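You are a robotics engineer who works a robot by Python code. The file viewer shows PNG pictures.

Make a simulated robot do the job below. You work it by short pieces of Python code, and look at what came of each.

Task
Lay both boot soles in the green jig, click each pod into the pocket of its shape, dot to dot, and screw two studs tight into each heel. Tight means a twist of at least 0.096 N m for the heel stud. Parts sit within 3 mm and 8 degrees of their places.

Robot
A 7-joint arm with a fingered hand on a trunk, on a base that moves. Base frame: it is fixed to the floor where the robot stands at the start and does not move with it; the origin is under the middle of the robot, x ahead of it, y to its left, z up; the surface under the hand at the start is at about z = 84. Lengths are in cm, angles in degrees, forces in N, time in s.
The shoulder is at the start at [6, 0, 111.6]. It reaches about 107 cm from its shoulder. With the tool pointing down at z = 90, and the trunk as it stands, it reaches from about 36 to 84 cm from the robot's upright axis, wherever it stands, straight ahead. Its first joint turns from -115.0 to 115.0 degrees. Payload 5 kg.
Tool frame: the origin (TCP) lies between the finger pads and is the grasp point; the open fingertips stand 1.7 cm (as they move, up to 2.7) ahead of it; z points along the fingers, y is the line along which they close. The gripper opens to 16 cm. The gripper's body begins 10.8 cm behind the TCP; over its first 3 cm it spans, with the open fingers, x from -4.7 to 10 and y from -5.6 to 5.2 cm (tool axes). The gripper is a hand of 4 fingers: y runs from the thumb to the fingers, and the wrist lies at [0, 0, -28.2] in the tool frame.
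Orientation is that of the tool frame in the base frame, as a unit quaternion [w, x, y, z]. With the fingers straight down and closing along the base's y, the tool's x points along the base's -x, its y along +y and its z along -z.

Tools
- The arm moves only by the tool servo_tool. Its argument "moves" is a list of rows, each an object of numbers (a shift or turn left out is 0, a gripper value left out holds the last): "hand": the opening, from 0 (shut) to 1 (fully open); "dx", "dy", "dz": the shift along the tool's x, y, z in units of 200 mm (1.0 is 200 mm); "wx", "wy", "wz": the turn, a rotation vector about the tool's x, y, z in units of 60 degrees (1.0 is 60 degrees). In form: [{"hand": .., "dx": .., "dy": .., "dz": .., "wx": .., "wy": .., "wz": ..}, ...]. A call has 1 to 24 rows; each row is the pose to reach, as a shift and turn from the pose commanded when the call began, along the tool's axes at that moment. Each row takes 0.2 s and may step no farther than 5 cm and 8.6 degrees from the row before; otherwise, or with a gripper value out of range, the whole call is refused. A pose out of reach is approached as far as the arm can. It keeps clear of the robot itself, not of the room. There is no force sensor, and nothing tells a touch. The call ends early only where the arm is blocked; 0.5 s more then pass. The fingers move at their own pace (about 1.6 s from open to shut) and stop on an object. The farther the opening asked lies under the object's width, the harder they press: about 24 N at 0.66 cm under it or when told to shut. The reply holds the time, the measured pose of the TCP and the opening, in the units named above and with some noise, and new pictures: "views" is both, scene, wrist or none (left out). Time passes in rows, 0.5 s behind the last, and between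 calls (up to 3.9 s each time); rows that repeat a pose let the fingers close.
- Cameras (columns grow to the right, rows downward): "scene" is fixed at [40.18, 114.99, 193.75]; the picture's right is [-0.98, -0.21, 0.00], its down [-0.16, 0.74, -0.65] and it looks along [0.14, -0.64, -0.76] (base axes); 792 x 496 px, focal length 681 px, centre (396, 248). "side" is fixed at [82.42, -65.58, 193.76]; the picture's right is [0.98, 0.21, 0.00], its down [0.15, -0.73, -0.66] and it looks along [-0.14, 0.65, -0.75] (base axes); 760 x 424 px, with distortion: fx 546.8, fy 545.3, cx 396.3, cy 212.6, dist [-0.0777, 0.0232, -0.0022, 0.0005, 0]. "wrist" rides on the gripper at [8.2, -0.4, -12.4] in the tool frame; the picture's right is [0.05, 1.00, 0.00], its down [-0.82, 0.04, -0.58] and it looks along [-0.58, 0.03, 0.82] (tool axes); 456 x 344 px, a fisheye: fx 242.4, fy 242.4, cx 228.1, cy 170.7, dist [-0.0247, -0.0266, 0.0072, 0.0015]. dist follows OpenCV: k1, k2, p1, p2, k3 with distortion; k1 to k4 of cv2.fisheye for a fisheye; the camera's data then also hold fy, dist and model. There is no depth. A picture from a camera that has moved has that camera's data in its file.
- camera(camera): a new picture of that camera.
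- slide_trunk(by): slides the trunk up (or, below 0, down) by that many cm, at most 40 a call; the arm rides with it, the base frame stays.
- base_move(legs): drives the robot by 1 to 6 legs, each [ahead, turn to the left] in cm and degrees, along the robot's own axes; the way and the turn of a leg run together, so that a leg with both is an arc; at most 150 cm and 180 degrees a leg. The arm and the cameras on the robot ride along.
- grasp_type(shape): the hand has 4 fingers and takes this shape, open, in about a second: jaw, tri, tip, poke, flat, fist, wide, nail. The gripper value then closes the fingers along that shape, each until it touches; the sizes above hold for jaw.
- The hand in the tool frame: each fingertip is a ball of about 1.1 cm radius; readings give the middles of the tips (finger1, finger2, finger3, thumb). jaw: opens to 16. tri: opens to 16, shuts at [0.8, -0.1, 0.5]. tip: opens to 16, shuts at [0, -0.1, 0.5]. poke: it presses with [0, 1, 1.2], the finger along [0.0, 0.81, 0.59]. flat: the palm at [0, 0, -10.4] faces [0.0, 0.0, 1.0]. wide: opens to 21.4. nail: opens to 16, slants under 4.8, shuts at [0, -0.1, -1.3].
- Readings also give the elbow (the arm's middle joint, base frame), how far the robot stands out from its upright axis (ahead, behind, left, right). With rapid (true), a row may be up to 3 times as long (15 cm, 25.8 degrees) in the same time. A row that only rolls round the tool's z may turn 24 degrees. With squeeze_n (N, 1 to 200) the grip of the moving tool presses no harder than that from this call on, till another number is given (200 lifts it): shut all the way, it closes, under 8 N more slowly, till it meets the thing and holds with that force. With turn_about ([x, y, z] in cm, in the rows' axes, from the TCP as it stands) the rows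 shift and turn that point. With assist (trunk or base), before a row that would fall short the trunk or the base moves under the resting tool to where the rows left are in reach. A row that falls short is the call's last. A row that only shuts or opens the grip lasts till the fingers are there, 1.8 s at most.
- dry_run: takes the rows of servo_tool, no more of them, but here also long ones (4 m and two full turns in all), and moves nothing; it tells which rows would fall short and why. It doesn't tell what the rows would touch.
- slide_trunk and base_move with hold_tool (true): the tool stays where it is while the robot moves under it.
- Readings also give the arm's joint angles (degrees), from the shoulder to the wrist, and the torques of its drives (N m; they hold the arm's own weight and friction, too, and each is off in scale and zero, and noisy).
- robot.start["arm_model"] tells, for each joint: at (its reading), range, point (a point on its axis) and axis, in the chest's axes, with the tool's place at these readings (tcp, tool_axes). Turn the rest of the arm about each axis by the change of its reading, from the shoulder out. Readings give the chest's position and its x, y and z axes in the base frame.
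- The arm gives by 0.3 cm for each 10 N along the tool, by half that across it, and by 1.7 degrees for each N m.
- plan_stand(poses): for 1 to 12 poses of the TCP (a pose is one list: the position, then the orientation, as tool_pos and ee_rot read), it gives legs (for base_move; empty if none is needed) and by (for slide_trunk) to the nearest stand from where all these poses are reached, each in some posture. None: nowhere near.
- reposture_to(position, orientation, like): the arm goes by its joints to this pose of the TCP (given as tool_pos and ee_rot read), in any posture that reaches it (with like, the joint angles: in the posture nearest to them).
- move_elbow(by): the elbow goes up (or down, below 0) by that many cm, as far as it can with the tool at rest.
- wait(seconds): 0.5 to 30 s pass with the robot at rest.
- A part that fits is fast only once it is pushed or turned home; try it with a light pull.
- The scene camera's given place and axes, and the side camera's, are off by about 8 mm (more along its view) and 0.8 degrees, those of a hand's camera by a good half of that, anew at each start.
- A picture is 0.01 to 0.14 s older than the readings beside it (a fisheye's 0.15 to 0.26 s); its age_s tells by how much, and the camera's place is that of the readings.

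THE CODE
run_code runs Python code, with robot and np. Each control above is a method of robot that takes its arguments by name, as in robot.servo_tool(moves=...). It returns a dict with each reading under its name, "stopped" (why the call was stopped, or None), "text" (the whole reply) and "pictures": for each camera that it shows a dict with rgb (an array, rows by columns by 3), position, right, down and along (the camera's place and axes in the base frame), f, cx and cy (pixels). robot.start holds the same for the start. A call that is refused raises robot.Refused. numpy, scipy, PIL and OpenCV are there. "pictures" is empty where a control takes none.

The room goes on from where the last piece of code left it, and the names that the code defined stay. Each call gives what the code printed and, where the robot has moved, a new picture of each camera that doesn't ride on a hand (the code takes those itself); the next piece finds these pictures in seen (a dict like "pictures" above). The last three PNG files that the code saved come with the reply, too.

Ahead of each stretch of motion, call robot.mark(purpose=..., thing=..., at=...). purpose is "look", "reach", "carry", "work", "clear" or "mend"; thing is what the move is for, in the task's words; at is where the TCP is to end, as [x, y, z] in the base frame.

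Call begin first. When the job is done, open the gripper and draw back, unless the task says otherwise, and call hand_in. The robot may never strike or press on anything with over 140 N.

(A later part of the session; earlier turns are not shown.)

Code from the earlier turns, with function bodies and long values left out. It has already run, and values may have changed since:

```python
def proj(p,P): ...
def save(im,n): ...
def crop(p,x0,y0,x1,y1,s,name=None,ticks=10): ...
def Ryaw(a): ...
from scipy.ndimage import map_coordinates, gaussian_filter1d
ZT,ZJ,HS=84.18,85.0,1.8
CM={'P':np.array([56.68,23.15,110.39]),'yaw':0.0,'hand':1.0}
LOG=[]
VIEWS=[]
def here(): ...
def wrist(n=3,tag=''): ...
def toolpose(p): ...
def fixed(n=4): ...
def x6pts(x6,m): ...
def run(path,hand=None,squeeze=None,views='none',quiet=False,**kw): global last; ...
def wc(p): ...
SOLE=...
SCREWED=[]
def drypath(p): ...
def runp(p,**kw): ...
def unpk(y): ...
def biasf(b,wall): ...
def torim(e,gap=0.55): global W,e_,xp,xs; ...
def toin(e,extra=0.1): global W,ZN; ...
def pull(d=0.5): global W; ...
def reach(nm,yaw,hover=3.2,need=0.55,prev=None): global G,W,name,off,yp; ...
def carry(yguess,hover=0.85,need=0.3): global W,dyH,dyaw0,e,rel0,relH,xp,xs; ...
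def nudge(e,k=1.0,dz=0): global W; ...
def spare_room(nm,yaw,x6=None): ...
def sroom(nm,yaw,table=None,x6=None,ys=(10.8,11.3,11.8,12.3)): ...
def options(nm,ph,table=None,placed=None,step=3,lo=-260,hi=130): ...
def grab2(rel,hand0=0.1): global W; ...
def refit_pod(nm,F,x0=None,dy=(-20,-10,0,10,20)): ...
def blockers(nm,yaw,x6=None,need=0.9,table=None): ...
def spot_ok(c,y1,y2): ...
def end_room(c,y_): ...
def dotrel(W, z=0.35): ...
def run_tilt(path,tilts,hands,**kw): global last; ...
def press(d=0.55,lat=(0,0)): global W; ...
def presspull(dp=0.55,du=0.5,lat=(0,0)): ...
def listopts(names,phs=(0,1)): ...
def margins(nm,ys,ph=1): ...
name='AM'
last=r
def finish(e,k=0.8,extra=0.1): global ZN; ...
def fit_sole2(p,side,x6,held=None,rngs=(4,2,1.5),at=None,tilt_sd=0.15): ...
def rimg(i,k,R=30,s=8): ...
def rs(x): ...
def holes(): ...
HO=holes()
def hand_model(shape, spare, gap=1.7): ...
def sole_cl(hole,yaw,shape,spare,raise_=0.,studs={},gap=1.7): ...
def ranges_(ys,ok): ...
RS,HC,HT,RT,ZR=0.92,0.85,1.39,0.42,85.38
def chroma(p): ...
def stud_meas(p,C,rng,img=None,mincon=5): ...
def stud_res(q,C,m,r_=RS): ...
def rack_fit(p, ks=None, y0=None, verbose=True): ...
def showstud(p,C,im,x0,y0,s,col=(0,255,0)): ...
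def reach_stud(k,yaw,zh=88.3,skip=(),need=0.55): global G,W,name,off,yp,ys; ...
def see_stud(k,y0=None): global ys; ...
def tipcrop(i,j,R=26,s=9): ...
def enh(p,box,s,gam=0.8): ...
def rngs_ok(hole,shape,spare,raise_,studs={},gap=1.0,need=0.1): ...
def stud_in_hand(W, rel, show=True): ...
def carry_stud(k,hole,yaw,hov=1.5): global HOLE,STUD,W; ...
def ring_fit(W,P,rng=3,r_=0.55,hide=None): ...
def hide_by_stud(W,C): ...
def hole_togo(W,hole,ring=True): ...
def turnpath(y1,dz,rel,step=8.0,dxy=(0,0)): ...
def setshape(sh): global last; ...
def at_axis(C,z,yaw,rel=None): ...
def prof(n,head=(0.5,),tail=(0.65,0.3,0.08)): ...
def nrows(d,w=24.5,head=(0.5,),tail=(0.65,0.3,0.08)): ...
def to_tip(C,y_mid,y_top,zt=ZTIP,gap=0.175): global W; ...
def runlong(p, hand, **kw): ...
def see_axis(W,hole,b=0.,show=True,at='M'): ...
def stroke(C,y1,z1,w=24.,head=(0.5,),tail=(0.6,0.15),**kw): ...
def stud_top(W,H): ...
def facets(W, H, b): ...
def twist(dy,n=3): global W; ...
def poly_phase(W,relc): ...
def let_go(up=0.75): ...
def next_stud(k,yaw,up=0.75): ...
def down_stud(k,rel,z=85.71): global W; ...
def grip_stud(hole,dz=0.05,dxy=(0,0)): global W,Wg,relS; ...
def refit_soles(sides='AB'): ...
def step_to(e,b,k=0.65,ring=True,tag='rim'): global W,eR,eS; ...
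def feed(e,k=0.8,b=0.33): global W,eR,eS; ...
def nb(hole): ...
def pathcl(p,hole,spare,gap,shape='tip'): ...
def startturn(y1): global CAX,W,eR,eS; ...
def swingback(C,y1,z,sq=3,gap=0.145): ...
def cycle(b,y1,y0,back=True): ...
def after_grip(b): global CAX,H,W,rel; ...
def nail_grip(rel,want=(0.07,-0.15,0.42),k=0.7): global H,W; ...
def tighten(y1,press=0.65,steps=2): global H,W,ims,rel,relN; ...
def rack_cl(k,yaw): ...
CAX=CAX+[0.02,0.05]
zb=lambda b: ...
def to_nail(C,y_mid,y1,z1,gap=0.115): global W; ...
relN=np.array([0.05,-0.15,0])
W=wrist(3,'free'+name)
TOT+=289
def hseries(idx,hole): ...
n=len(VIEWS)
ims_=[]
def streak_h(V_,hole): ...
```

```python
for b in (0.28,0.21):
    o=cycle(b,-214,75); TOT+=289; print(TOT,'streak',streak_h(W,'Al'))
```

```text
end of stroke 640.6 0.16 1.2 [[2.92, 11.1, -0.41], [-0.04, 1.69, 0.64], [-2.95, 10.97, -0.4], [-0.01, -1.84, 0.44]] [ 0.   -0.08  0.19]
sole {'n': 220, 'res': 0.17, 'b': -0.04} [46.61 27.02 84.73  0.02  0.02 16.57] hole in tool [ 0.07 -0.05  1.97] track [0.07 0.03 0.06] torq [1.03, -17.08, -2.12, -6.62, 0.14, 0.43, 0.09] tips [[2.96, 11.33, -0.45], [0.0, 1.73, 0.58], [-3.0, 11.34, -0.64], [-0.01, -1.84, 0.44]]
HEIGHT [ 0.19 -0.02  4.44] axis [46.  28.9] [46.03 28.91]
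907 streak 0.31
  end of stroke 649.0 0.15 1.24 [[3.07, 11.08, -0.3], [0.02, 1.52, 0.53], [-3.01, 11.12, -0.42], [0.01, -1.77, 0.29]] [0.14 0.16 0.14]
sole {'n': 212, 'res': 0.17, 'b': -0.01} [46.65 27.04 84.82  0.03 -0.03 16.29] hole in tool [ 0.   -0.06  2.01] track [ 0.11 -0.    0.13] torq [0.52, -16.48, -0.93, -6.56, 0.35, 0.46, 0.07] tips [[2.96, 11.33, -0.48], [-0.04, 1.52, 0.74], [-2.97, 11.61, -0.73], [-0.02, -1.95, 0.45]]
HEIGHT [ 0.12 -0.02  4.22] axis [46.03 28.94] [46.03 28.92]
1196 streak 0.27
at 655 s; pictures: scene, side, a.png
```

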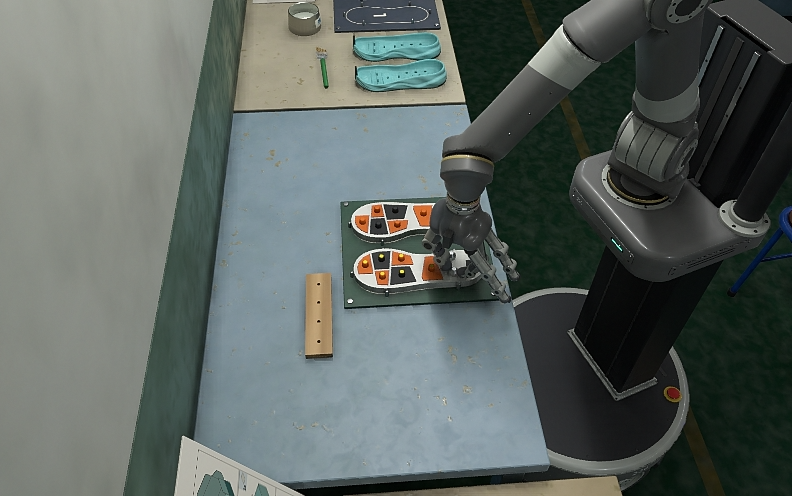

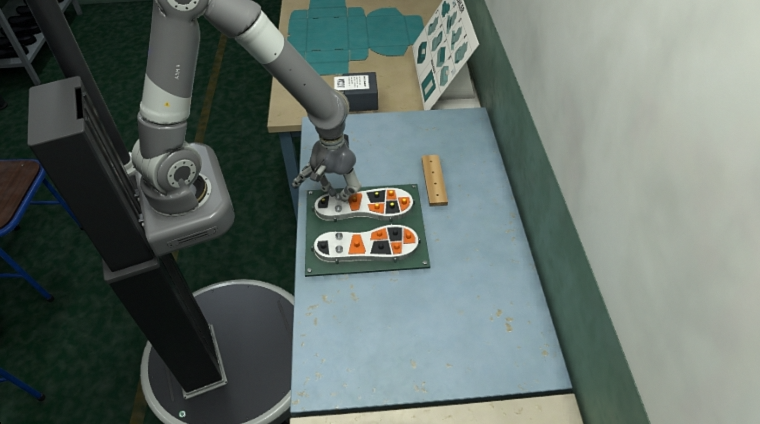

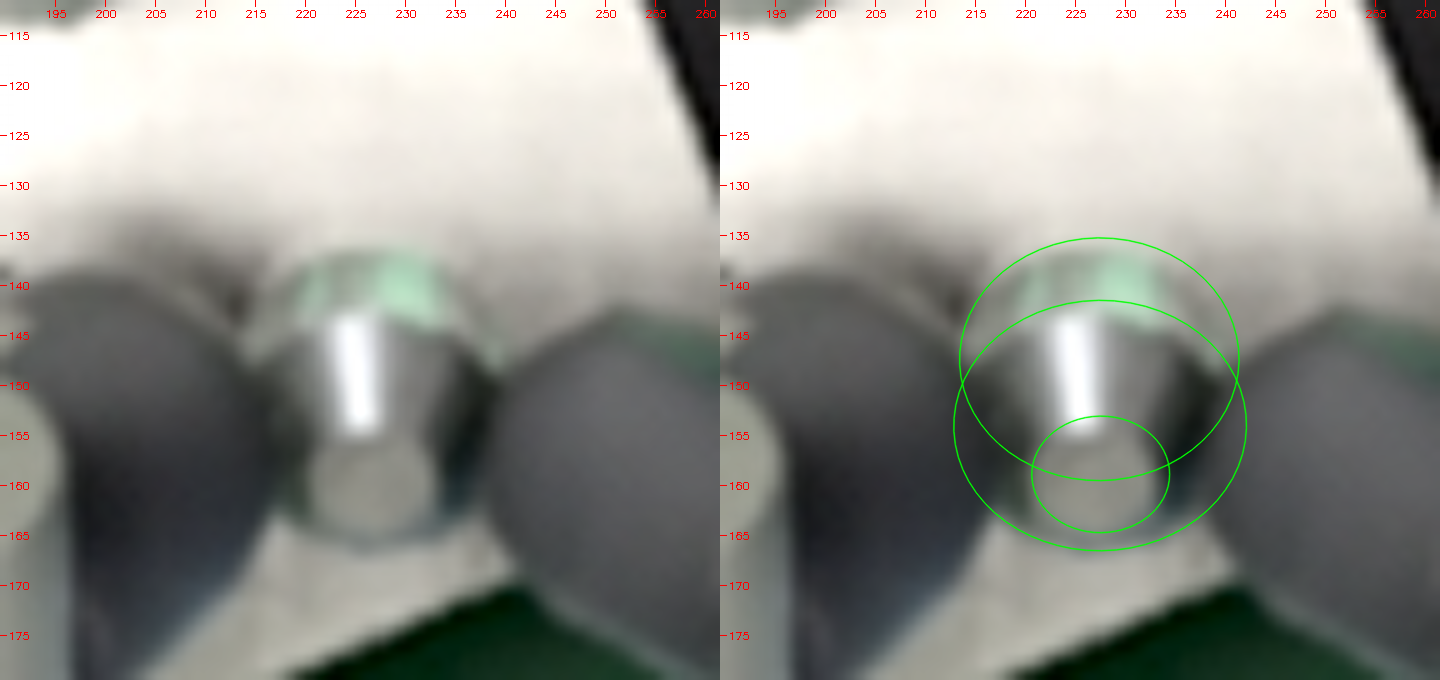

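```python
for b in (0.15,0.09):
    o=cycle(b,-214,75); TOT+=289; print(TOT,'streak',streak_h(W,'Al'))
for y in list(range(84,30,-4))+list(range(0,-44,-4))+list(range(-100,-235,-6)):
    print(y,[ (round(float(c[0]),2),c[1]) for c in (sole_cl('Al',y,'nail','down',0.33,nb('Al'),1.0),sole_cl('Al',y,'nail','down',0.45,nb('Al'),1.85))])
```

```text
end of stroke 657.7 0.05 0.95 [[2.99, 11.09, -0.4], [-0.03, 1.53, 0.54], [-3.01, 10.97, -0.36], [0.0, -1.73, 0.42]] [0.05 0.02 0.16]
sole {'n': 215, 'res': 0.17, 'b': -0.03} [46.61 27.04 84.86  0.   -0.07 16.51] hole in tool [ 0.   -0.04  1.96] track [ 0.09 -0.03  0.1 ] torq [0.81, -16.59, -1.81, -7.59, 0.12, -0.13, 0.13] tips [[2.95, 11.26, -0.51], [0.04, 1.64, 0.64], [-3.0, 11.55, -0.64], [-0.06, -1.85, 0.36]]
HEIGHT [ 0.16 -0.01  4.02] axis [46.   28.94] [46.02 28.92]
1485 streak 0.17
  end of stroke 666.5 0.02 1.09 [[2.95, 11.02, -0.4], [0.02, 1.37, 0.64], [-2.94, 11.33, -0.6], [-0.01, -1.71, 0.36]] [ 0.09 -0.04  0.22]
sole {'n': 211, 'res': 0.17, 'b': -0.03} [46.7  26.9  84.86  0.01 -0.03 16.41] hole in tool [-0.04 -0.11  1.96] track [ 0.03 -0.09  0.08] torq [0.91, -16.8, -1.57, -7.26, 0.23, 0.03, 0.14] tips [[2.94, 11.32, -0.56], [0.01, 1.62, 0.63], [-2.97, 11.32, -0.58], [-0.03, -1.91, 0.39]]
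HEIGHT [ 0.22 -0.01  3.92] axis [46.05 28.94] [46.03 28.93]
1774 streak 0.18
84 [(-0.32, 'AM'), (-0.29, 'AM')]
80 [(-0.25, 'AM'), (-0.22, 'AM')]
76 [(-0.13, 'AM'), (-0.1, 'AM')]
72 [(0.03, 'AM'), (0.07, 'AM')]
68 [(0.23, 'AM'), (0.26, 'AM')]
64 [(0.45, 'AM'), (0.48, 'AM')]
60 [(0.67, 'AM'), (0.7, 'AM')]
56 [(0.76, 'pin'), (0.76, 'pin')]
52 [(0.6, 'Ar'), (0.63, 'Ar')]
48 [(0.43, 'Ar'), (0.47, 'Ar')]
44 [(0.27, 'Ar'), (0.3, 'Ar')]
40 [(0.09, 'Ar'), (0.12, 'Ar')]
36 [(-0.08, 'Ar'), (-0.05, 'Ar')]
32 [(-0.28, 'Ar'), (-0.24, 'Ar')]
0 [(-0.25, 'Ar'), (-0.22, 'Ar')]
-4 [(-0.05, 'Ar'), (-0.02, 'Ar')]
-8 [(0.11, 'Ar'), (0.15, 'Ar')]
-12 [(0.3, 'Ar'), (0.33, 'Ar')]
-16 [(0.46, 'Ar'), (0.49, 'Ar')]
-20 [(0.62, 'Ar'), (0.65, 'Ar')]
-24 [(0.6, 'AH'), (0.63, 'AH')]
-28 [(0.38, 'AH'), (0.42, 'AH')]
-32 [(0.19, 'AH'), (0.22, 'AH')]
-36 [(-0.09, 'sole'), (-0.08, 'sole')]
-40 [(-0.8, 'sole'), (-0.77, 'sole')]
-100 [(-1.06, 'sole'), (-0.94, 'sole')]
-106 [(-1.06, 'sole'), (-0.94, 'sole')]
-112 [(-1.1, 'A2'), (-1.1, 'A2')]
-118 [(-1.06, 'sole'), (-0.94, 'sole')]
-124 [(-1.06, 'sole'), (-0.94, 'sole')]
-130 [(-0.11, 'sole'), (-0.1, 'sole')]
-136 [(0.39, 'Ar'), (0.4, 'Ar')]
-142 [(0.13, 'Ar'), (0.14, 'Ar')]
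-148 [(-0.26, 'pin'), (-0.21, 'pin')]
-154 [(-0.47, 'pin'), (-0.41, 'pin')]
-160 [(-0.47, 'Ar'), (-0.46, 'Ar')]
-166 [(-0.48, 'Ar'), (-0.47, 'Ar')]
-172 [(-0.4, 'Ar'), (-0.38, 'Ar')]
-178 [(-0.19, 'Ar'), (-0.18, 'Ar')]
-184 [(-0.52, 'pin'), (-0.46, 'pin')]
-190 [(-0.13, 'pin'), (-0.09, 'pin')]
-196 [(0.56, 'sole'), (0.57, 'sole')]
-202 [(0.83, 'Ar'), (0.84, 'Ar')]
-208 [(0.54, 'AH'), (0.55, 'AH')]
-214 [(0.23, 'AH'), (0.24, 'AH')]
-220 [(-0.03, 'AH'), (-0.02, 'AH')]
-226 [(-0.22, 'AH'), (-0.21, 'AH')]
-232 [(-0.3, 'AH'), (-0.29, 'AH')]
at 672 s; pictures: scene, side, a.png
```

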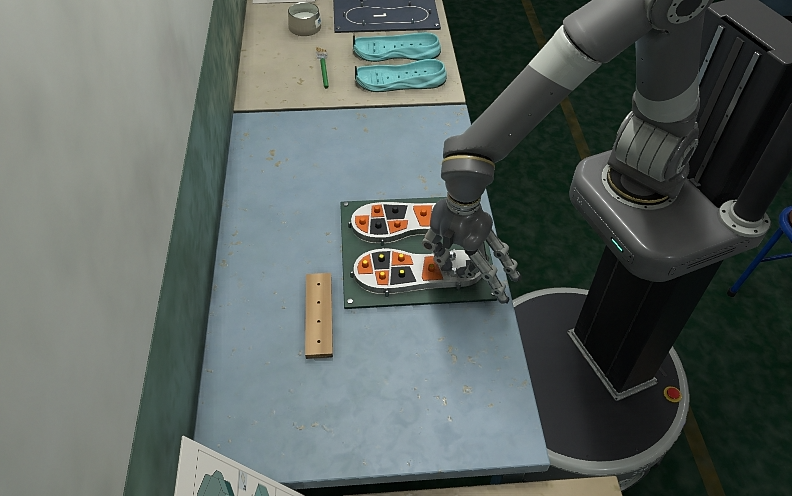

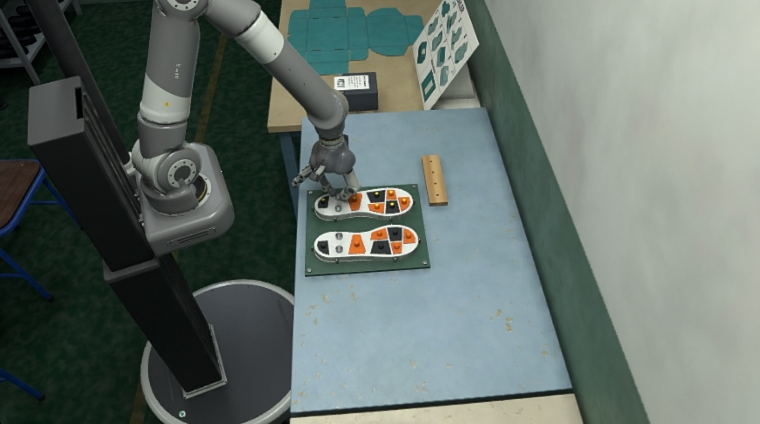

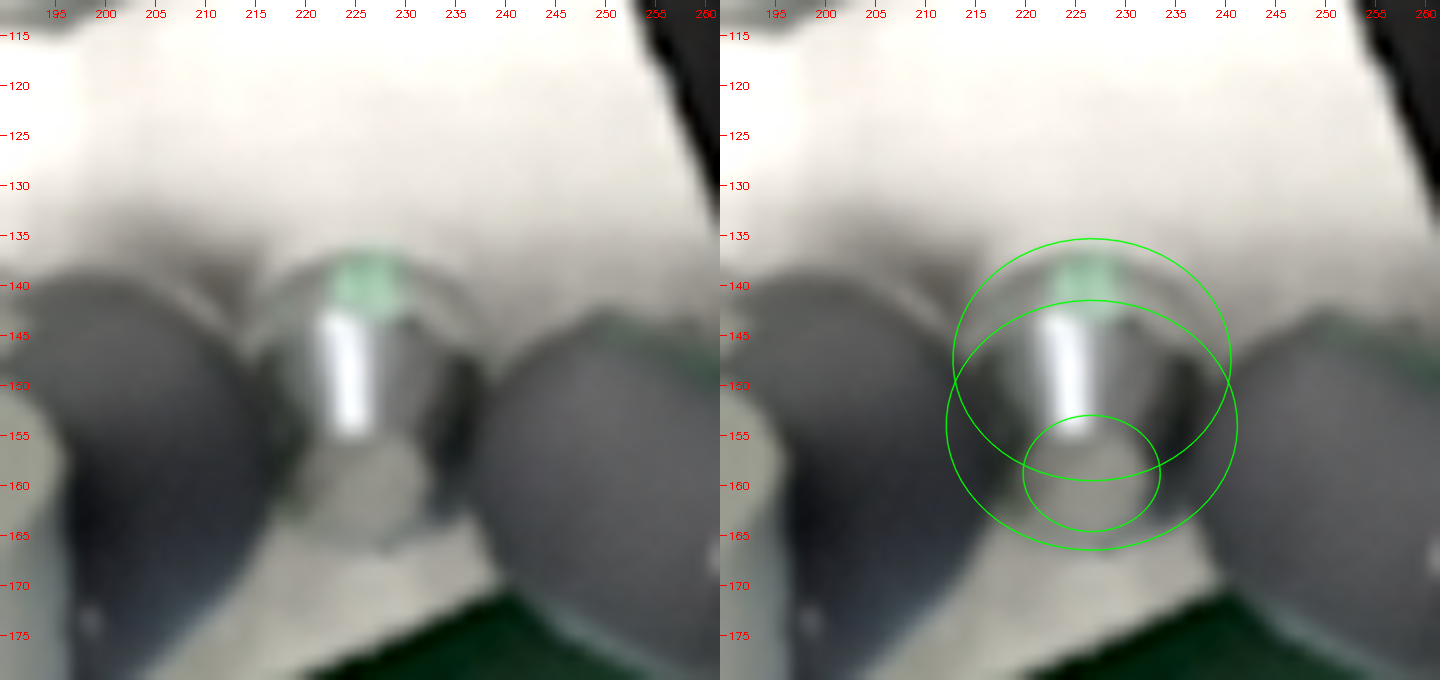

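```python
def to_nail(C,y_mid,y1,z1,gap=0.115):
    global W
    robot.mark(purpose='reach',thing='heel stud',at=[C[0],C[1],z1])
    h=here(); y0=h[3]
    rows=[h,at_axis(C,h[2]+1.2,y0+(y_mid-y0)*0.08),at_axis(C,90.7,y0+(y_mid-y0)*0.42),at_axis(C,91.2,y0+(y_mid-y0)*0.76),at_axis(C,91.3,y_mid)]
    runp(np.array(rows),hand=0.15,quiet=True)
    setshape('nail')
    n=max(10,nrows(y1-y_mid,24.5,(0.5,),(0.6,0.2))); f=np.r_[prof(n,(0.5,),(0.6,0.2)),1,1,1]
    zz=np.r_[np.linspace(91.3,90.9,n-4),90.7,90.3,89.6,88.6,z1+0.7,z1+0.15,z1]
    p=np.array([at_axis(C,z,y_mid+(y1-y_mid)*a,relN) for z,a in zip(zz,f)])
    r=runp(p,hand=gap,squeeze=200); W=wrist(4,'nail'+name); return r
robot.mark(purpose='work',thing='heel stud',at=[CAX[0],CAX[1],88.43])
r=stroke(CAX,-165,88.43); TOT+=240; print(r['joint torques'],r['fingertips'])
to_nail(CAX,-105,66,86.92); rel,H=see_axis(W,HOLE,0.0)
save(crop(W['rgb'],0,0,456,344,3,ticks=20),'b.png')
```

```text
t 674.8 cmd [46.04 28.81 88.43] -165.0 meas-cmd [ 0.06 -0.08  0.18] -0.3 tilt [0.1  0.13] grip 1.08 J [-62.3, 56.4, -84.5, 133.6, 46.4, 75.3, 25.9] 
[1.39, -15.85, -11.62, -3.74, 0.09, -0.39, 0.03] [[3.05, 11.11, -0.48], [0.01, 1.45, 0.54], [-3.0, 11.05, -0.36], [0.06, -1.82, 0.44]]
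t 678.0 cmd [46.14 28.88 91.3 ] -105.0 meas-cmd [0.14 0.07 0.09] -0.28 tilt [0.11 0.23] grip 15.99 J [-61.8, 38.3, -79.9, 132.6, 34.3, 61.3, -17.4] 
t 681.1 cmd [45.89 29.03 86.92] 66.0 meas-cmd [0.06 0.06 0.02] 0.01 tilt [ 0.12 -0.19] grip 1.94 J [-25.3, 20.0, -33.3, 133.7, 11.6, 36.1, -153.7] 
sole {'n': 137, 'res': 0.21, 'b': -0.12} [46.66 26.87 84.77  0.02  0.06 16.93] hole in tool [ 0.18 -0.19  0.43] track [0.09 0.03 0.04] torq [0.24, -17.76, -1.8, -6.02, 0.29, 0.14, 0.14] tips [[3.01, 12.28, -1.3], [0.01, 1.81, -1.26], [-3.0, 12.43, -1.32], [-0.05, -2.3, -1.37]]
at 681 s; pictures: scene, side, a.png, b.png
```

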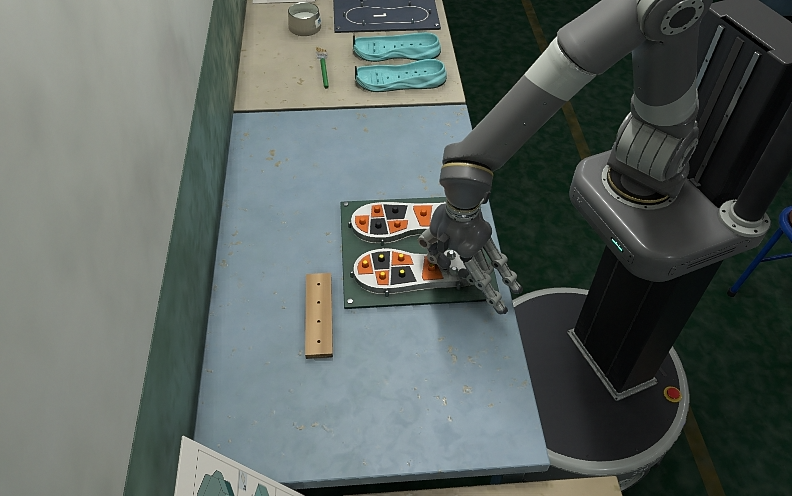

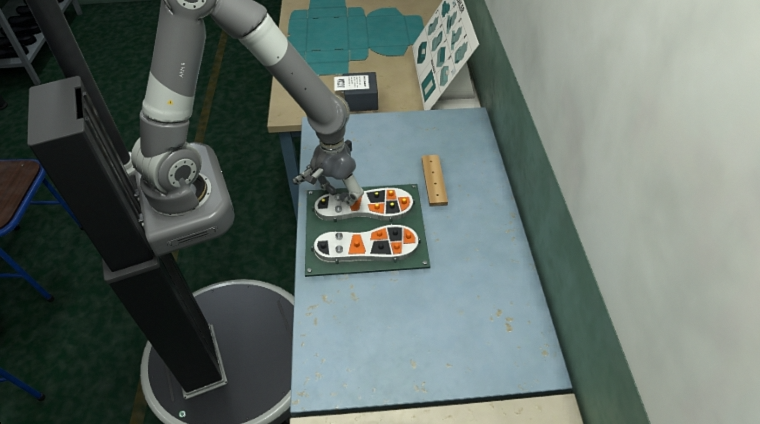

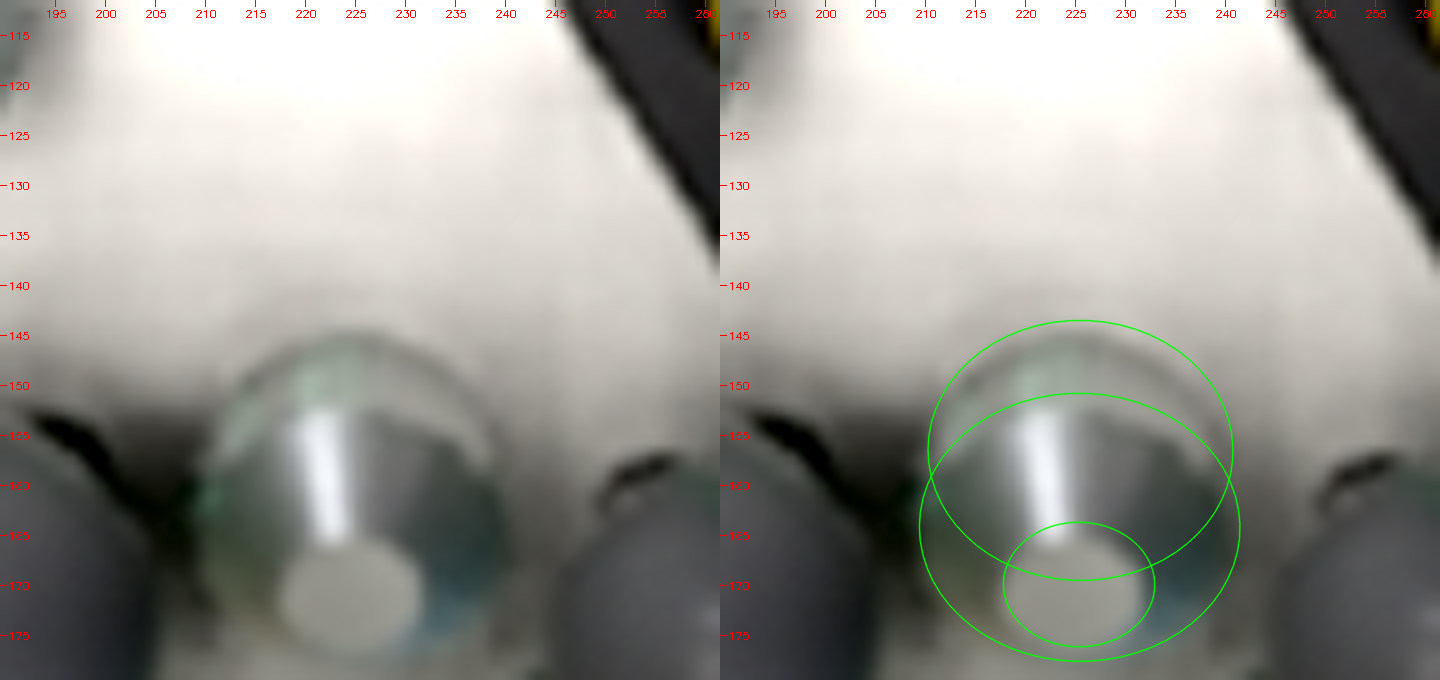

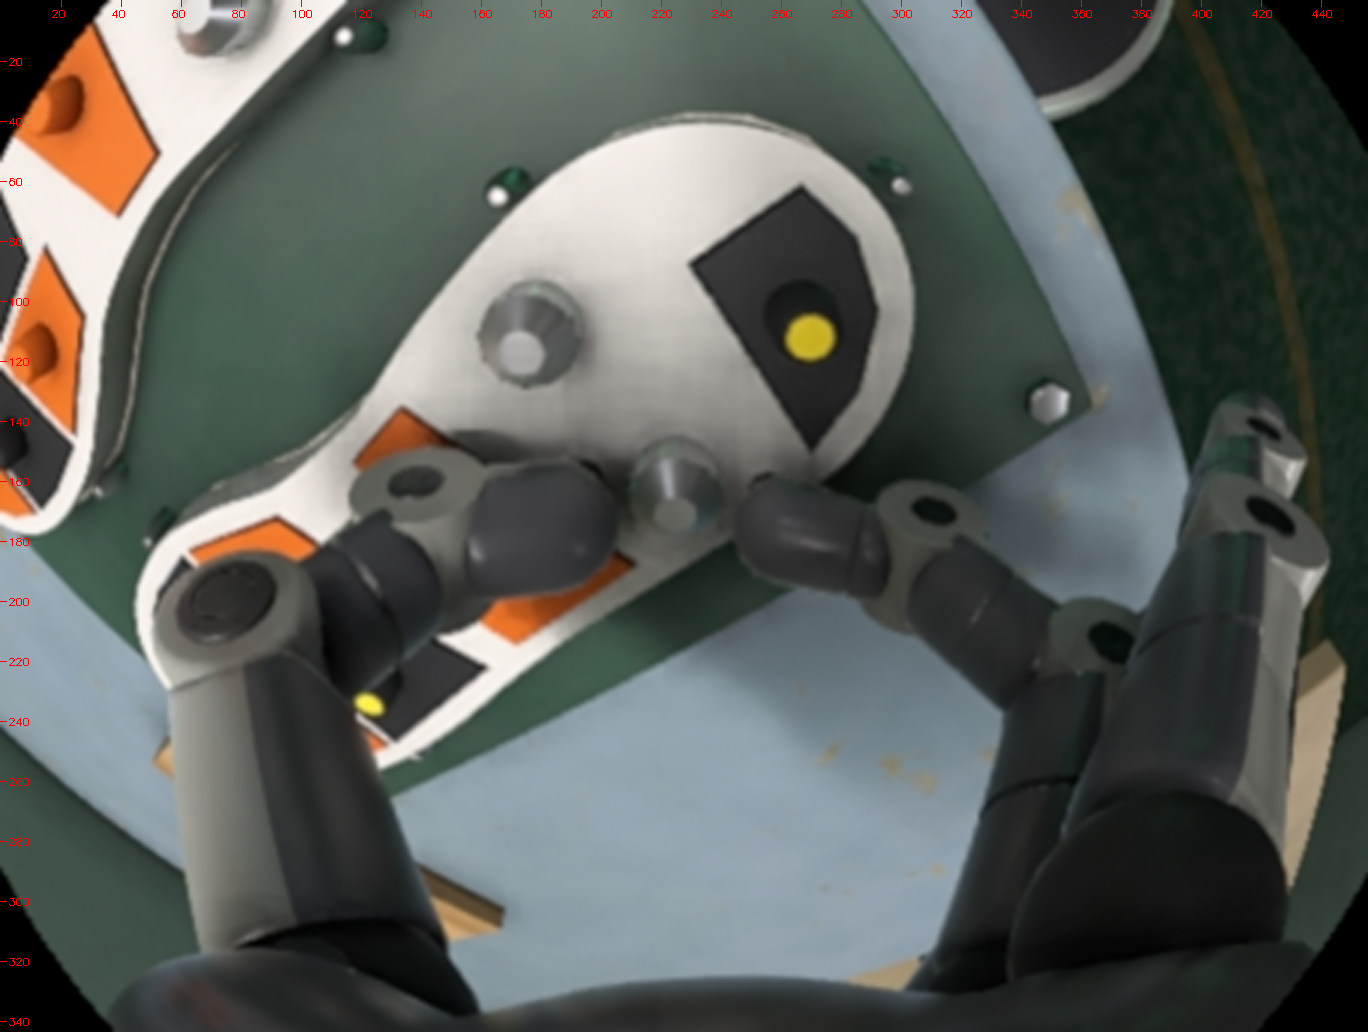

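```python
rel=nail_grip(rel); print(last['grip_width'])
if 0.6<last['grip_width']<1.3 and abs(rel[0]-0.05)<0.2:
    TQ=tighten(43,press=0.65,steps=1)
```

```text
t 684.2 cmd [45.88 28.94 86.91] 66.0 meas-cmd [ 0.08 -0.05  0.17] 0.08 tilt [ 0.12 -0.19] grip 0.75 J [-25.3, 19.9, -33.4, 133.8, 11.5, 36.0, -153.7] 
sole {'n': 140, 'res': 0.18, 'b': -0.09} [46.59 26.9  84.69 -0.   -0.01 16.76] hole in tool [ 0.03 -0.16  0.49] track [ 0.06 -0.03  0.1 ] torq [1.75, -16.45, -2.11, -6.37, 0.19, 0.08, 0.2] tips [[3.01, 9.5, 0.54], [-0.03, 1.41, -1.11], [-2.98, 10.85, -0.06], [-0.01, -1.96, -1.32]]
0.75
[2.6, -10.16, -1.06, -1.91, 0.21, 0.22, 0.24] [[3.01, 9.5, 0.54], [-0.02, 1.51, -1.24], [-2.98, 10.85, -0.06], [0.02, -1.92, -1.36]]
yaw 43.0 J7 torque 0.26 [2.65, -10.08, -3.04, -2.34, 0.14, -0.19, 0.26] grip 0.96 [[3.01, 9.5, 0.54], [-0.02, 1.51, -1.24], [-2.98, 10.85, -0.06], [0.02, -1.92, -1.36]] [ 0.05 -0.05  0.61]
TORQUE net [0.14 0.16]
sole {'n': 152, 'res': 0.13, 'b': 0.01} [46.53 26.89 84.8   0.01 -0.4  13.01] hole in tool [ 0.03 -0.18  0.36] track [ 0.04 -0.    0.61] torq [2.65, -10.08, -3.04, -2.34, 0.14, -0.19, 0.26] tips [[3.01, 9.5, 0.54], [-0.02, 1.51, -1.24], [-2.98, 10.85, -0.06], [0.02, -1.92, -1.36]]
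at 686 s; pictures: scene, side, a.png
```

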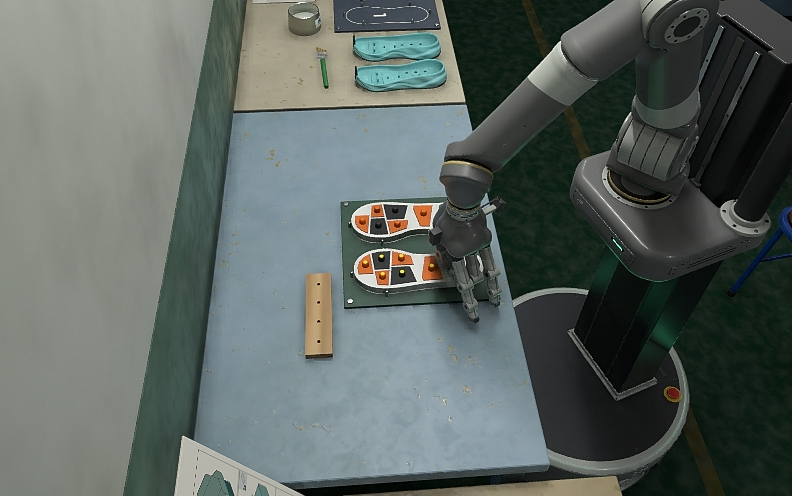

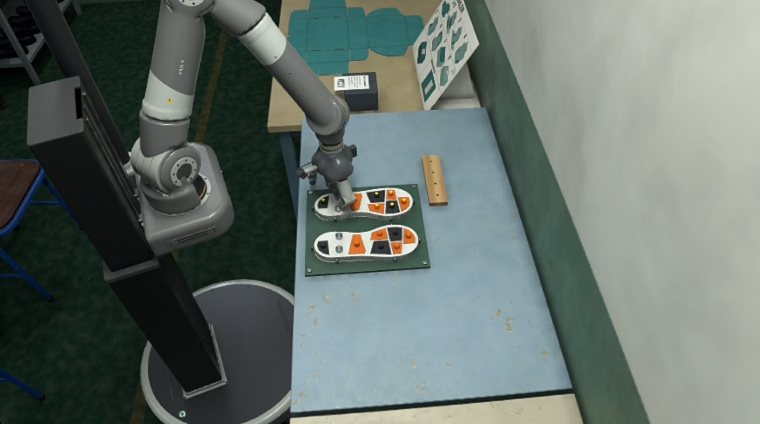

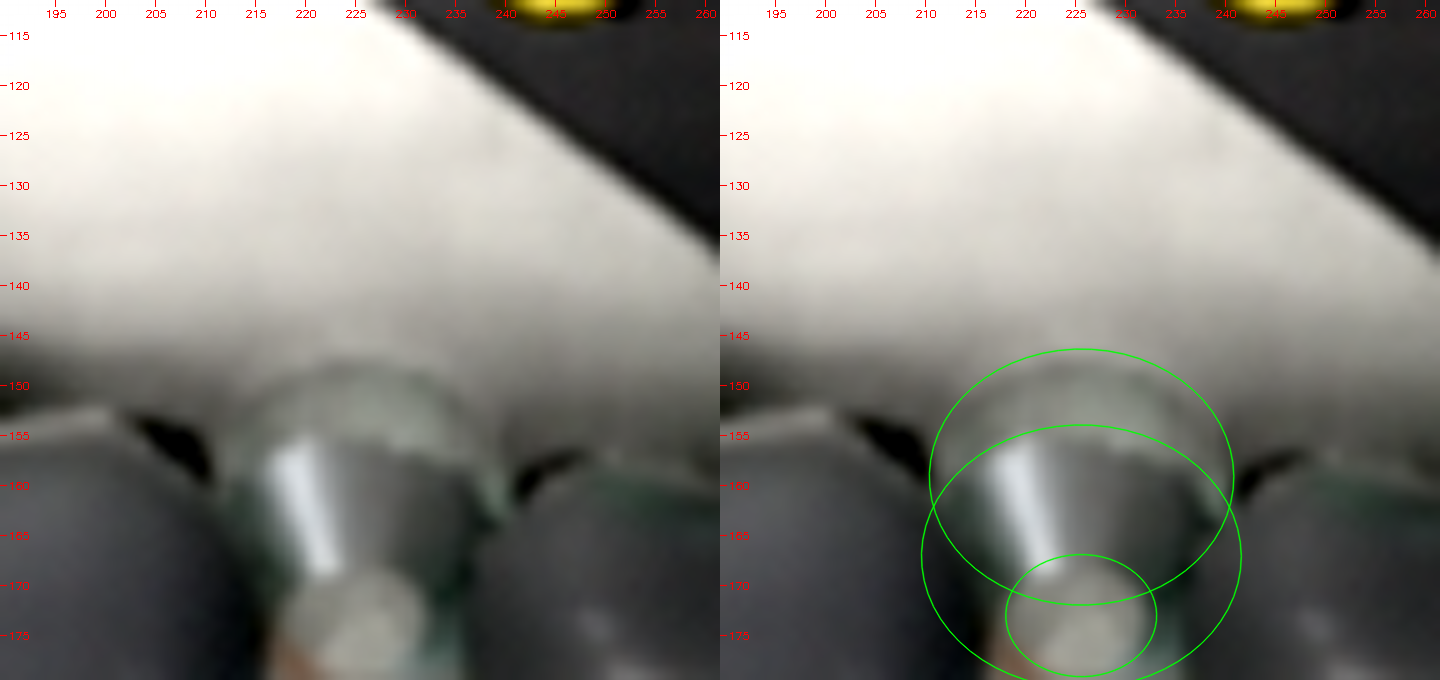

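```python
T_=[]
for i in range(3):
    r=robot.wait(seconds=0.5); T_.append(r['joint torques'][6]-0.097); print(r['joint torques'], r['ee_rot'], r['grip_width'])
print(np.round(T_,2), np.mean(T_))
W=wrist(4,'tight'+name); rel,H=see_axis(W,HOLE,0.0)
Z=[r_['joint torques'][6] for P_,y_,r_ in LOG if r_['time']>520 and (r_['grip_width']>1.8 or P_[2]>88.2 and r_['shape']=='nail')]; print(len(Z),np.mean(Z),np.std(Z))
```

```text
[2.27, -10.77, -2.66, -3.03, 0.15, -0.32, 0.26] [0.003, -0.368, 0.93, 0.002] 0.96
[2.15, -10.68, -2.49, -3.0, 0.13, -0.29, 0.28] [0.003, -0.368, 0.93, 0.002] 0.96
[2.26, -10.89, -2.72, -3.47, 0.15, -0.3, 0.25] [0.003, -0.368, 0.93, 0.002] 0.96
[0.16 0.18 0.15] 0.16633333333333333
sole {'n': 161, 'res': 0.14, 'b': 0.02} [46.65 26.93 84.8   0.03 -0.15 16.46] hole in tool [ 0.03 -0.17  0.36] track [ 0.05 -0.    0.61] torq [2.65, -10.08, -3.04, -2.34, 0.14, -0.19, 0.26] tips [[3.01, 9.5, 0.54], [-0.02, 1.51, -1.24], [-2.98, 10.85, -0.06], [0.02, -1.92, -1.36]]
18 0.08055555555555556 0.06595218994108303
at 687 s; pictures: scene, side, a.png
```

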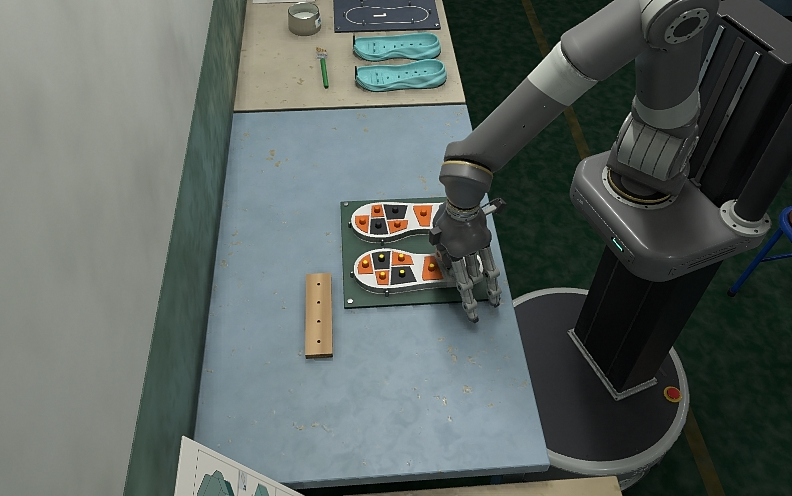

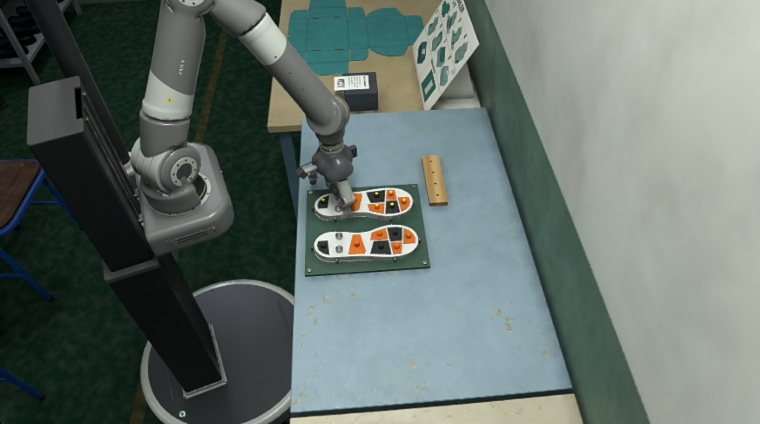

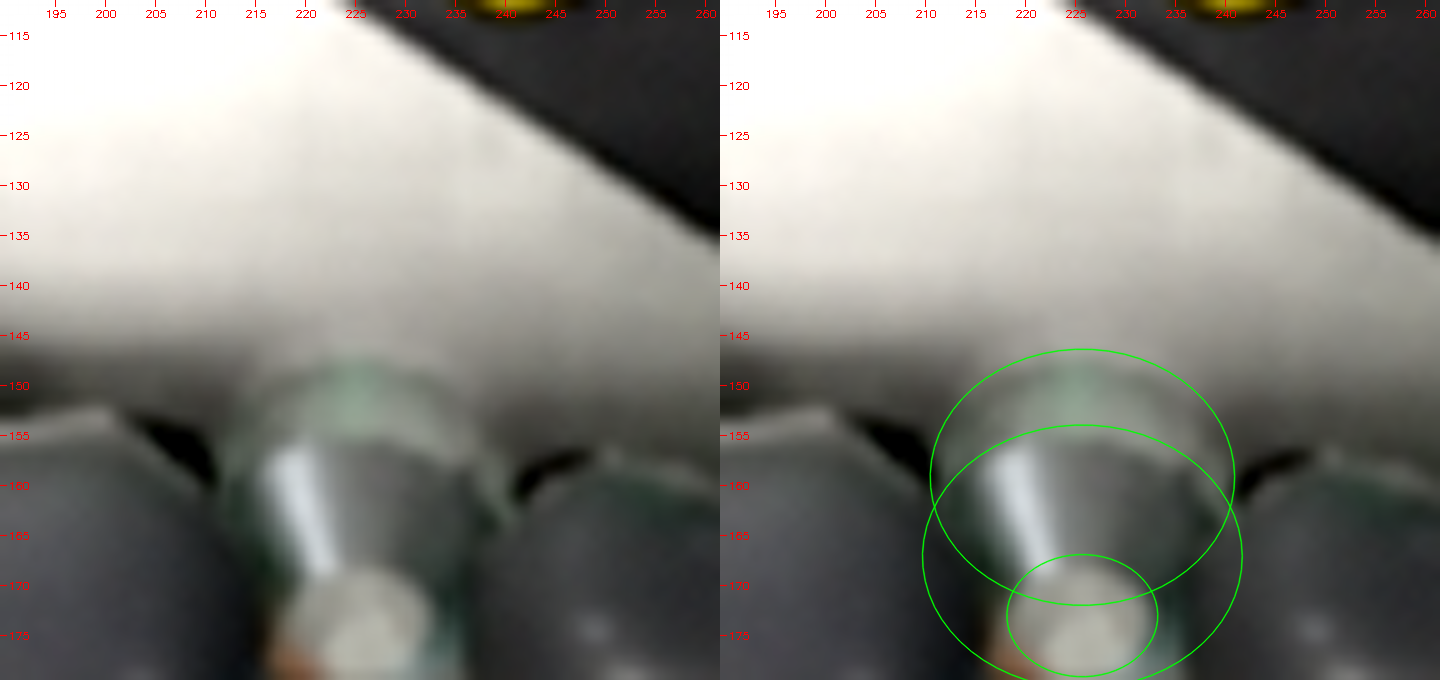

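```python
robot.mark(purpose='work',thing='heel stud',at=list(CM['P']+[0,0,0.65]))
h=here(); C0=(h[:3]+Ryaw(h[3])@relN)[:2]; z=h[2]+0.65
rows=[h+[0,0,0.5,0],h+[0,0,0.65,0],h+[0,0,0.65,0],at_axis(C0,z,50,relN),at_axis(C0,z,62,relN),at_axis(C0,z,67,relN),at_axis(C0,z,67,relN)]
r=run(rows,hand=[0]+[0.115]*6); print(r['joint torques'],r['fingertips'])
W=wrist(4,'nail'+name); rel,H=see_axis(W,HOLE,0.0)
```

```text
t 689.3 cmd [45.88 28.94 86.91] 67.0 meas-cmd [-0.06 -0.08  0.01] -0.16 tilt [0.03 0.16] grip 1.81 J [-24.1, 19.8, -32.4, 133.9, 11.9, 35.8, -154.9] 
[1.11, -16.98, -1.91, -6.42, 0.3, 0.22, 0.11] [[3.03, 12.39, -1.36], [-0.01, 1.87, -1.25], [-2.91, 12.33, -1.3], [-0.08, -2.16, -1.38]]
sole {'n': 142, 'res': 0.17, 'b': -0.05} [46.58 26.92 84.7   0.03  0.07 16.51] hole in tool [-0.04 -0.2   0.37] track [-0.05 -0.05 -0.02] torq [1.11, -16.98, -1.91, -6.42, 0.3, 0.22, 0.11] tips [[3.03, 12.39, -1.36], [-0.01, 1.87, -1.25], [-2.91, 12.33, -1.3], [-0.08, -2.16, -1.38]]
at 689 s; pictures: scene, side, a.png
```

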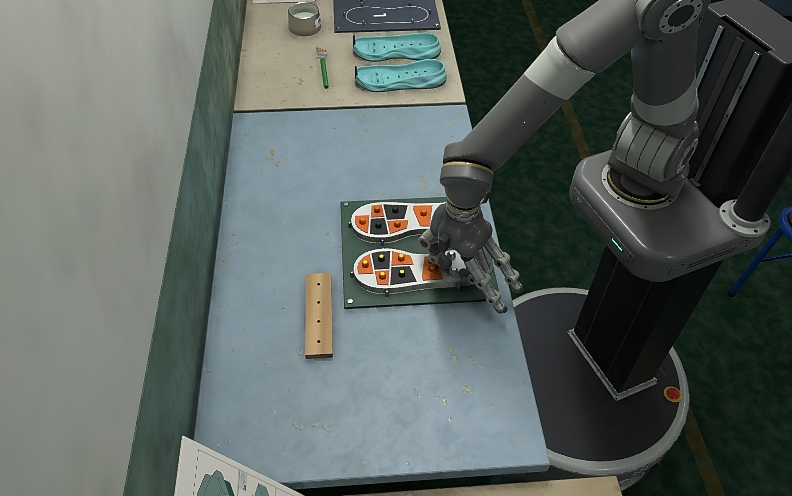

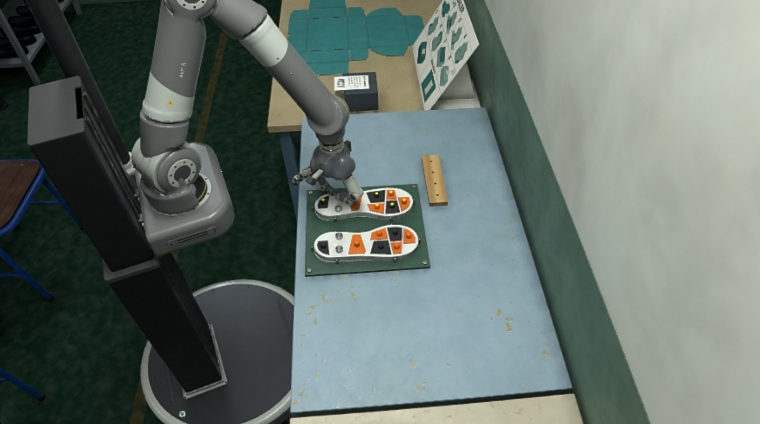

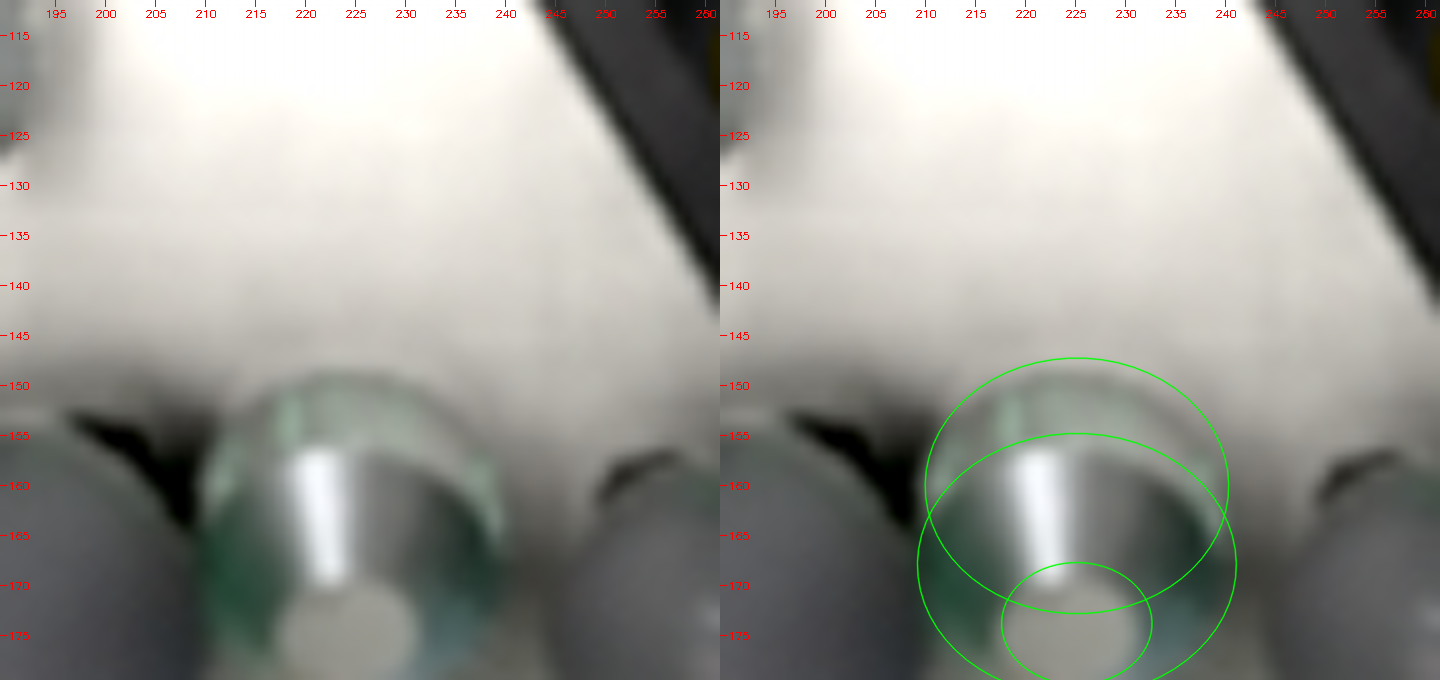

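```python
rel=nail_grip(rel); print(last['grip_width'])
if 0.6<last['grip_width']<1.3 and abs(rel[0]-0.05)<0.2:
    TQ=tighten(43,press=0.75,steps=1)
    r=robot.wait(seconds=0.5); print(r['joint torques'],round(r['joint torques'][6]-0.097,2))
```

```text
t 692.4 cmd [45.94 28.99 86.95] 67.0 meas-cmd [-0.03 -0.05  0.03] -0.16 tilt [0.03 0.16] grip 0.85 J [-24.2, 19.8, -32.5, 133.8, 11.7, 35.9, -154.8] 
sole {'n': 143, 'res': 0.17, 'b': -0.04} [46.58 27.02 84.81 -0.    0.01 16.56] hole in tool [ 0.04 -0.13  0.44] track [-0.03 -0.04  0.04] torq [1.0, -16.51, -1.37, -5.74, 0.24, 0.17, 0.07] tips [[3.03, 9.39, 0.49], [-0.02, 1.53, -1.17], [-3.05, 10.12, 0.27], [0.04, -1.89, -1.31]]
0.85
[0.59, -11.2, -0.05, -2.76, 0.72, -0.02, 0.27] [[3.03, 9.39, 0.49], [-0.02, 1.53, -1.17], [-3.05, 10.12, 0.27], [0.04, -1.89, -1.31]]
yaw 43.0 J7 torque 0.53 [1.73, -10.41, -1.56, -3.17, 0.58, -0.05, 0.53] grip 1.1 [[3.03, 9.39, 0.49], [-0.06, 1.5, -1.2], [-3.05, 10.12, 0.27], [-0.03, -1.78, -1.47]] [ 0.   -0.03  0.66]
TORQUE net [0.17 0.43]
sole {'n': 155, 'res': 0.14, 'b': 0.01} [46.72 26.87 84.64  0.01 -0.49 16.12] hole in tool [ 0.11 -0.14  0.26] track [ 0.08 -0.02  0.59] torq [1.73, -10.41, -1.56, -3.17, 0.58, -0.05, 0.53] tips [[3.03, 9.39, 0.49], [-0.06, 1.5, -1.2], [-3.05, 10.12, 0.27], [-0.03, -1.78, -1.47]]
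[2.06, -10.28, -1.67, -3.46, 0.48, -0.15, 0.51] 0.41
at 695 s; pictures: scene, side, a.png
```

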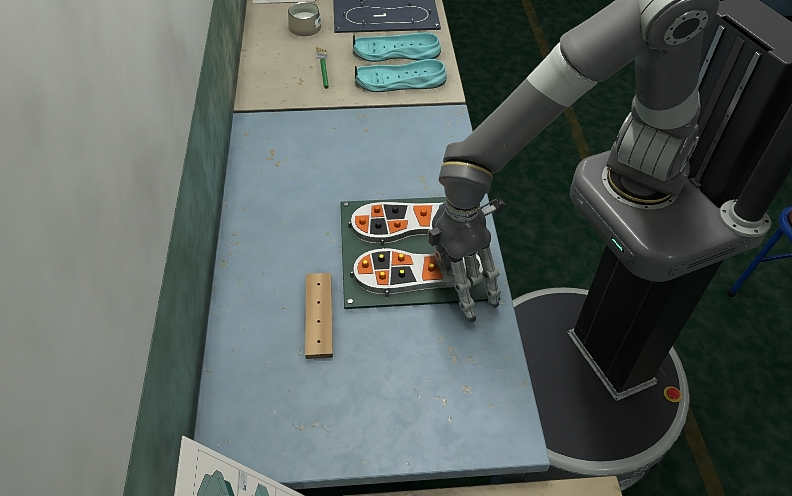

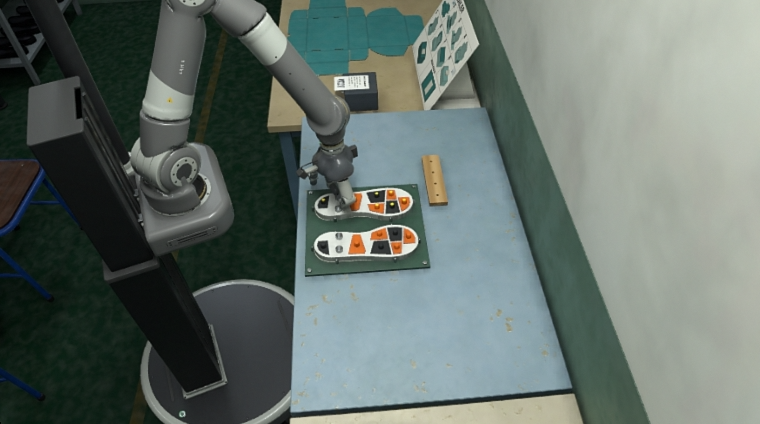

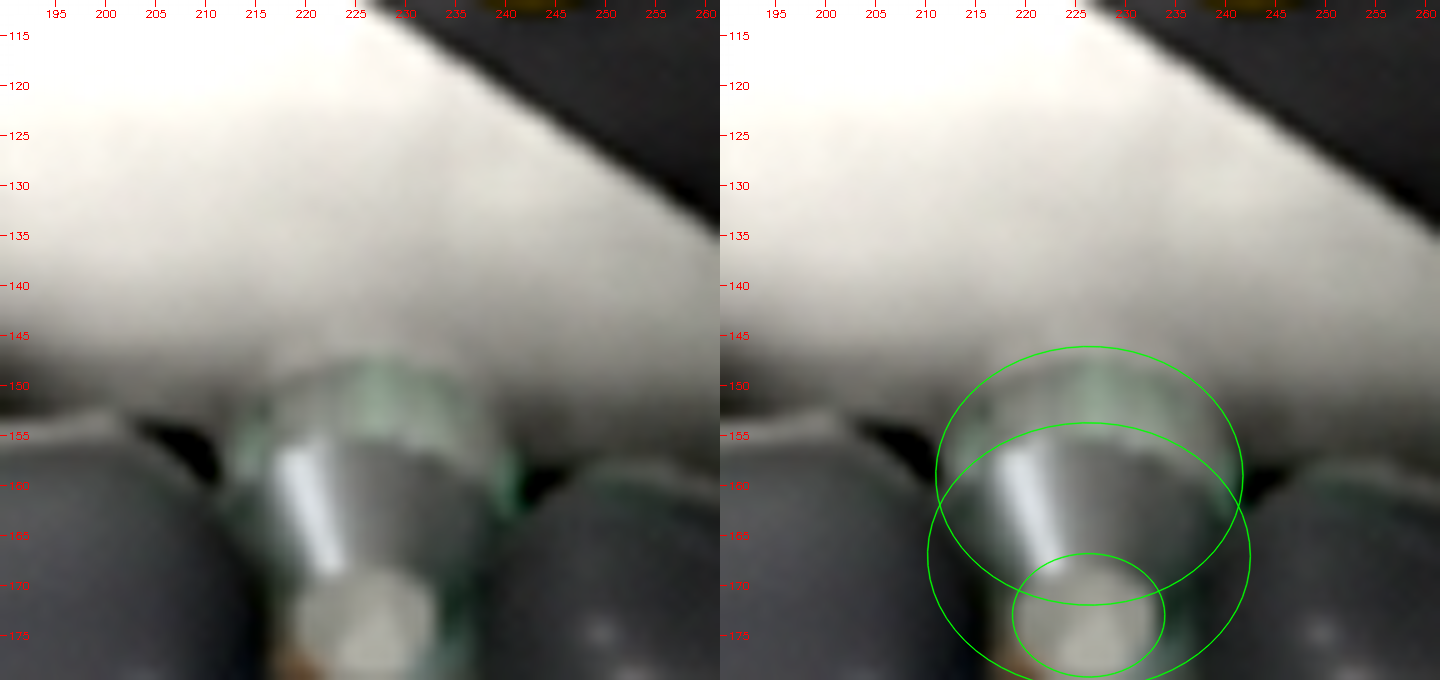

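```python
let_go(0.7); SCREWED.append(HO['Al'][:2].copy())
robot.mark(purpose='clear',thing='heel stud',at=[45,29,103])
h=here(); zs=[88.3,90.5,93.5,96.8,99.8,101.9,102.8,103]; fr=[0,0,0.15,0.4,0.65,0.87,0.97,1]
rows=[np.r_[h[0]+(45-h[0])*a,h[1]+(29-h[1])*a,z,h[3]+(20-h[3])*a] for z,a in zip(zs,fr)]
assert drypath(np.array(rows))
r=run(rows,hand=[0.125,0.125,0.4,0.7,1,1,1,1],squeeze=200); print(r['grip_width'],r['joint torques'])
W=wrist(5,'final'); save(crop(W['rgb'],0,0,456,344,3,ticks=20),'b.png')
s2,d2=fixed(5)
save(np.vstack([crop(s2['rgb'],330,185,510,315,6,ticks=20),crop(d2['rgb'],285,170,465,290,6,ticks=20)]),'a.png')
```

```text
t 698.0 cmd [ 45.  29. 103.] 20.0 meas-cmd [-0.07 -0.01 -0.11] 0.04 tilt [0.17 0.38] grip 15.98 J [-45.1, -3.5, -48.7, 127.5, -20.4, 64.0, -93.0] 
15.98 [1.07, -7.75, 1.16, -9.38, 0.38, 0.15, -0.04]
at 698 s; pictures: scene, side, b.png, a.png
```

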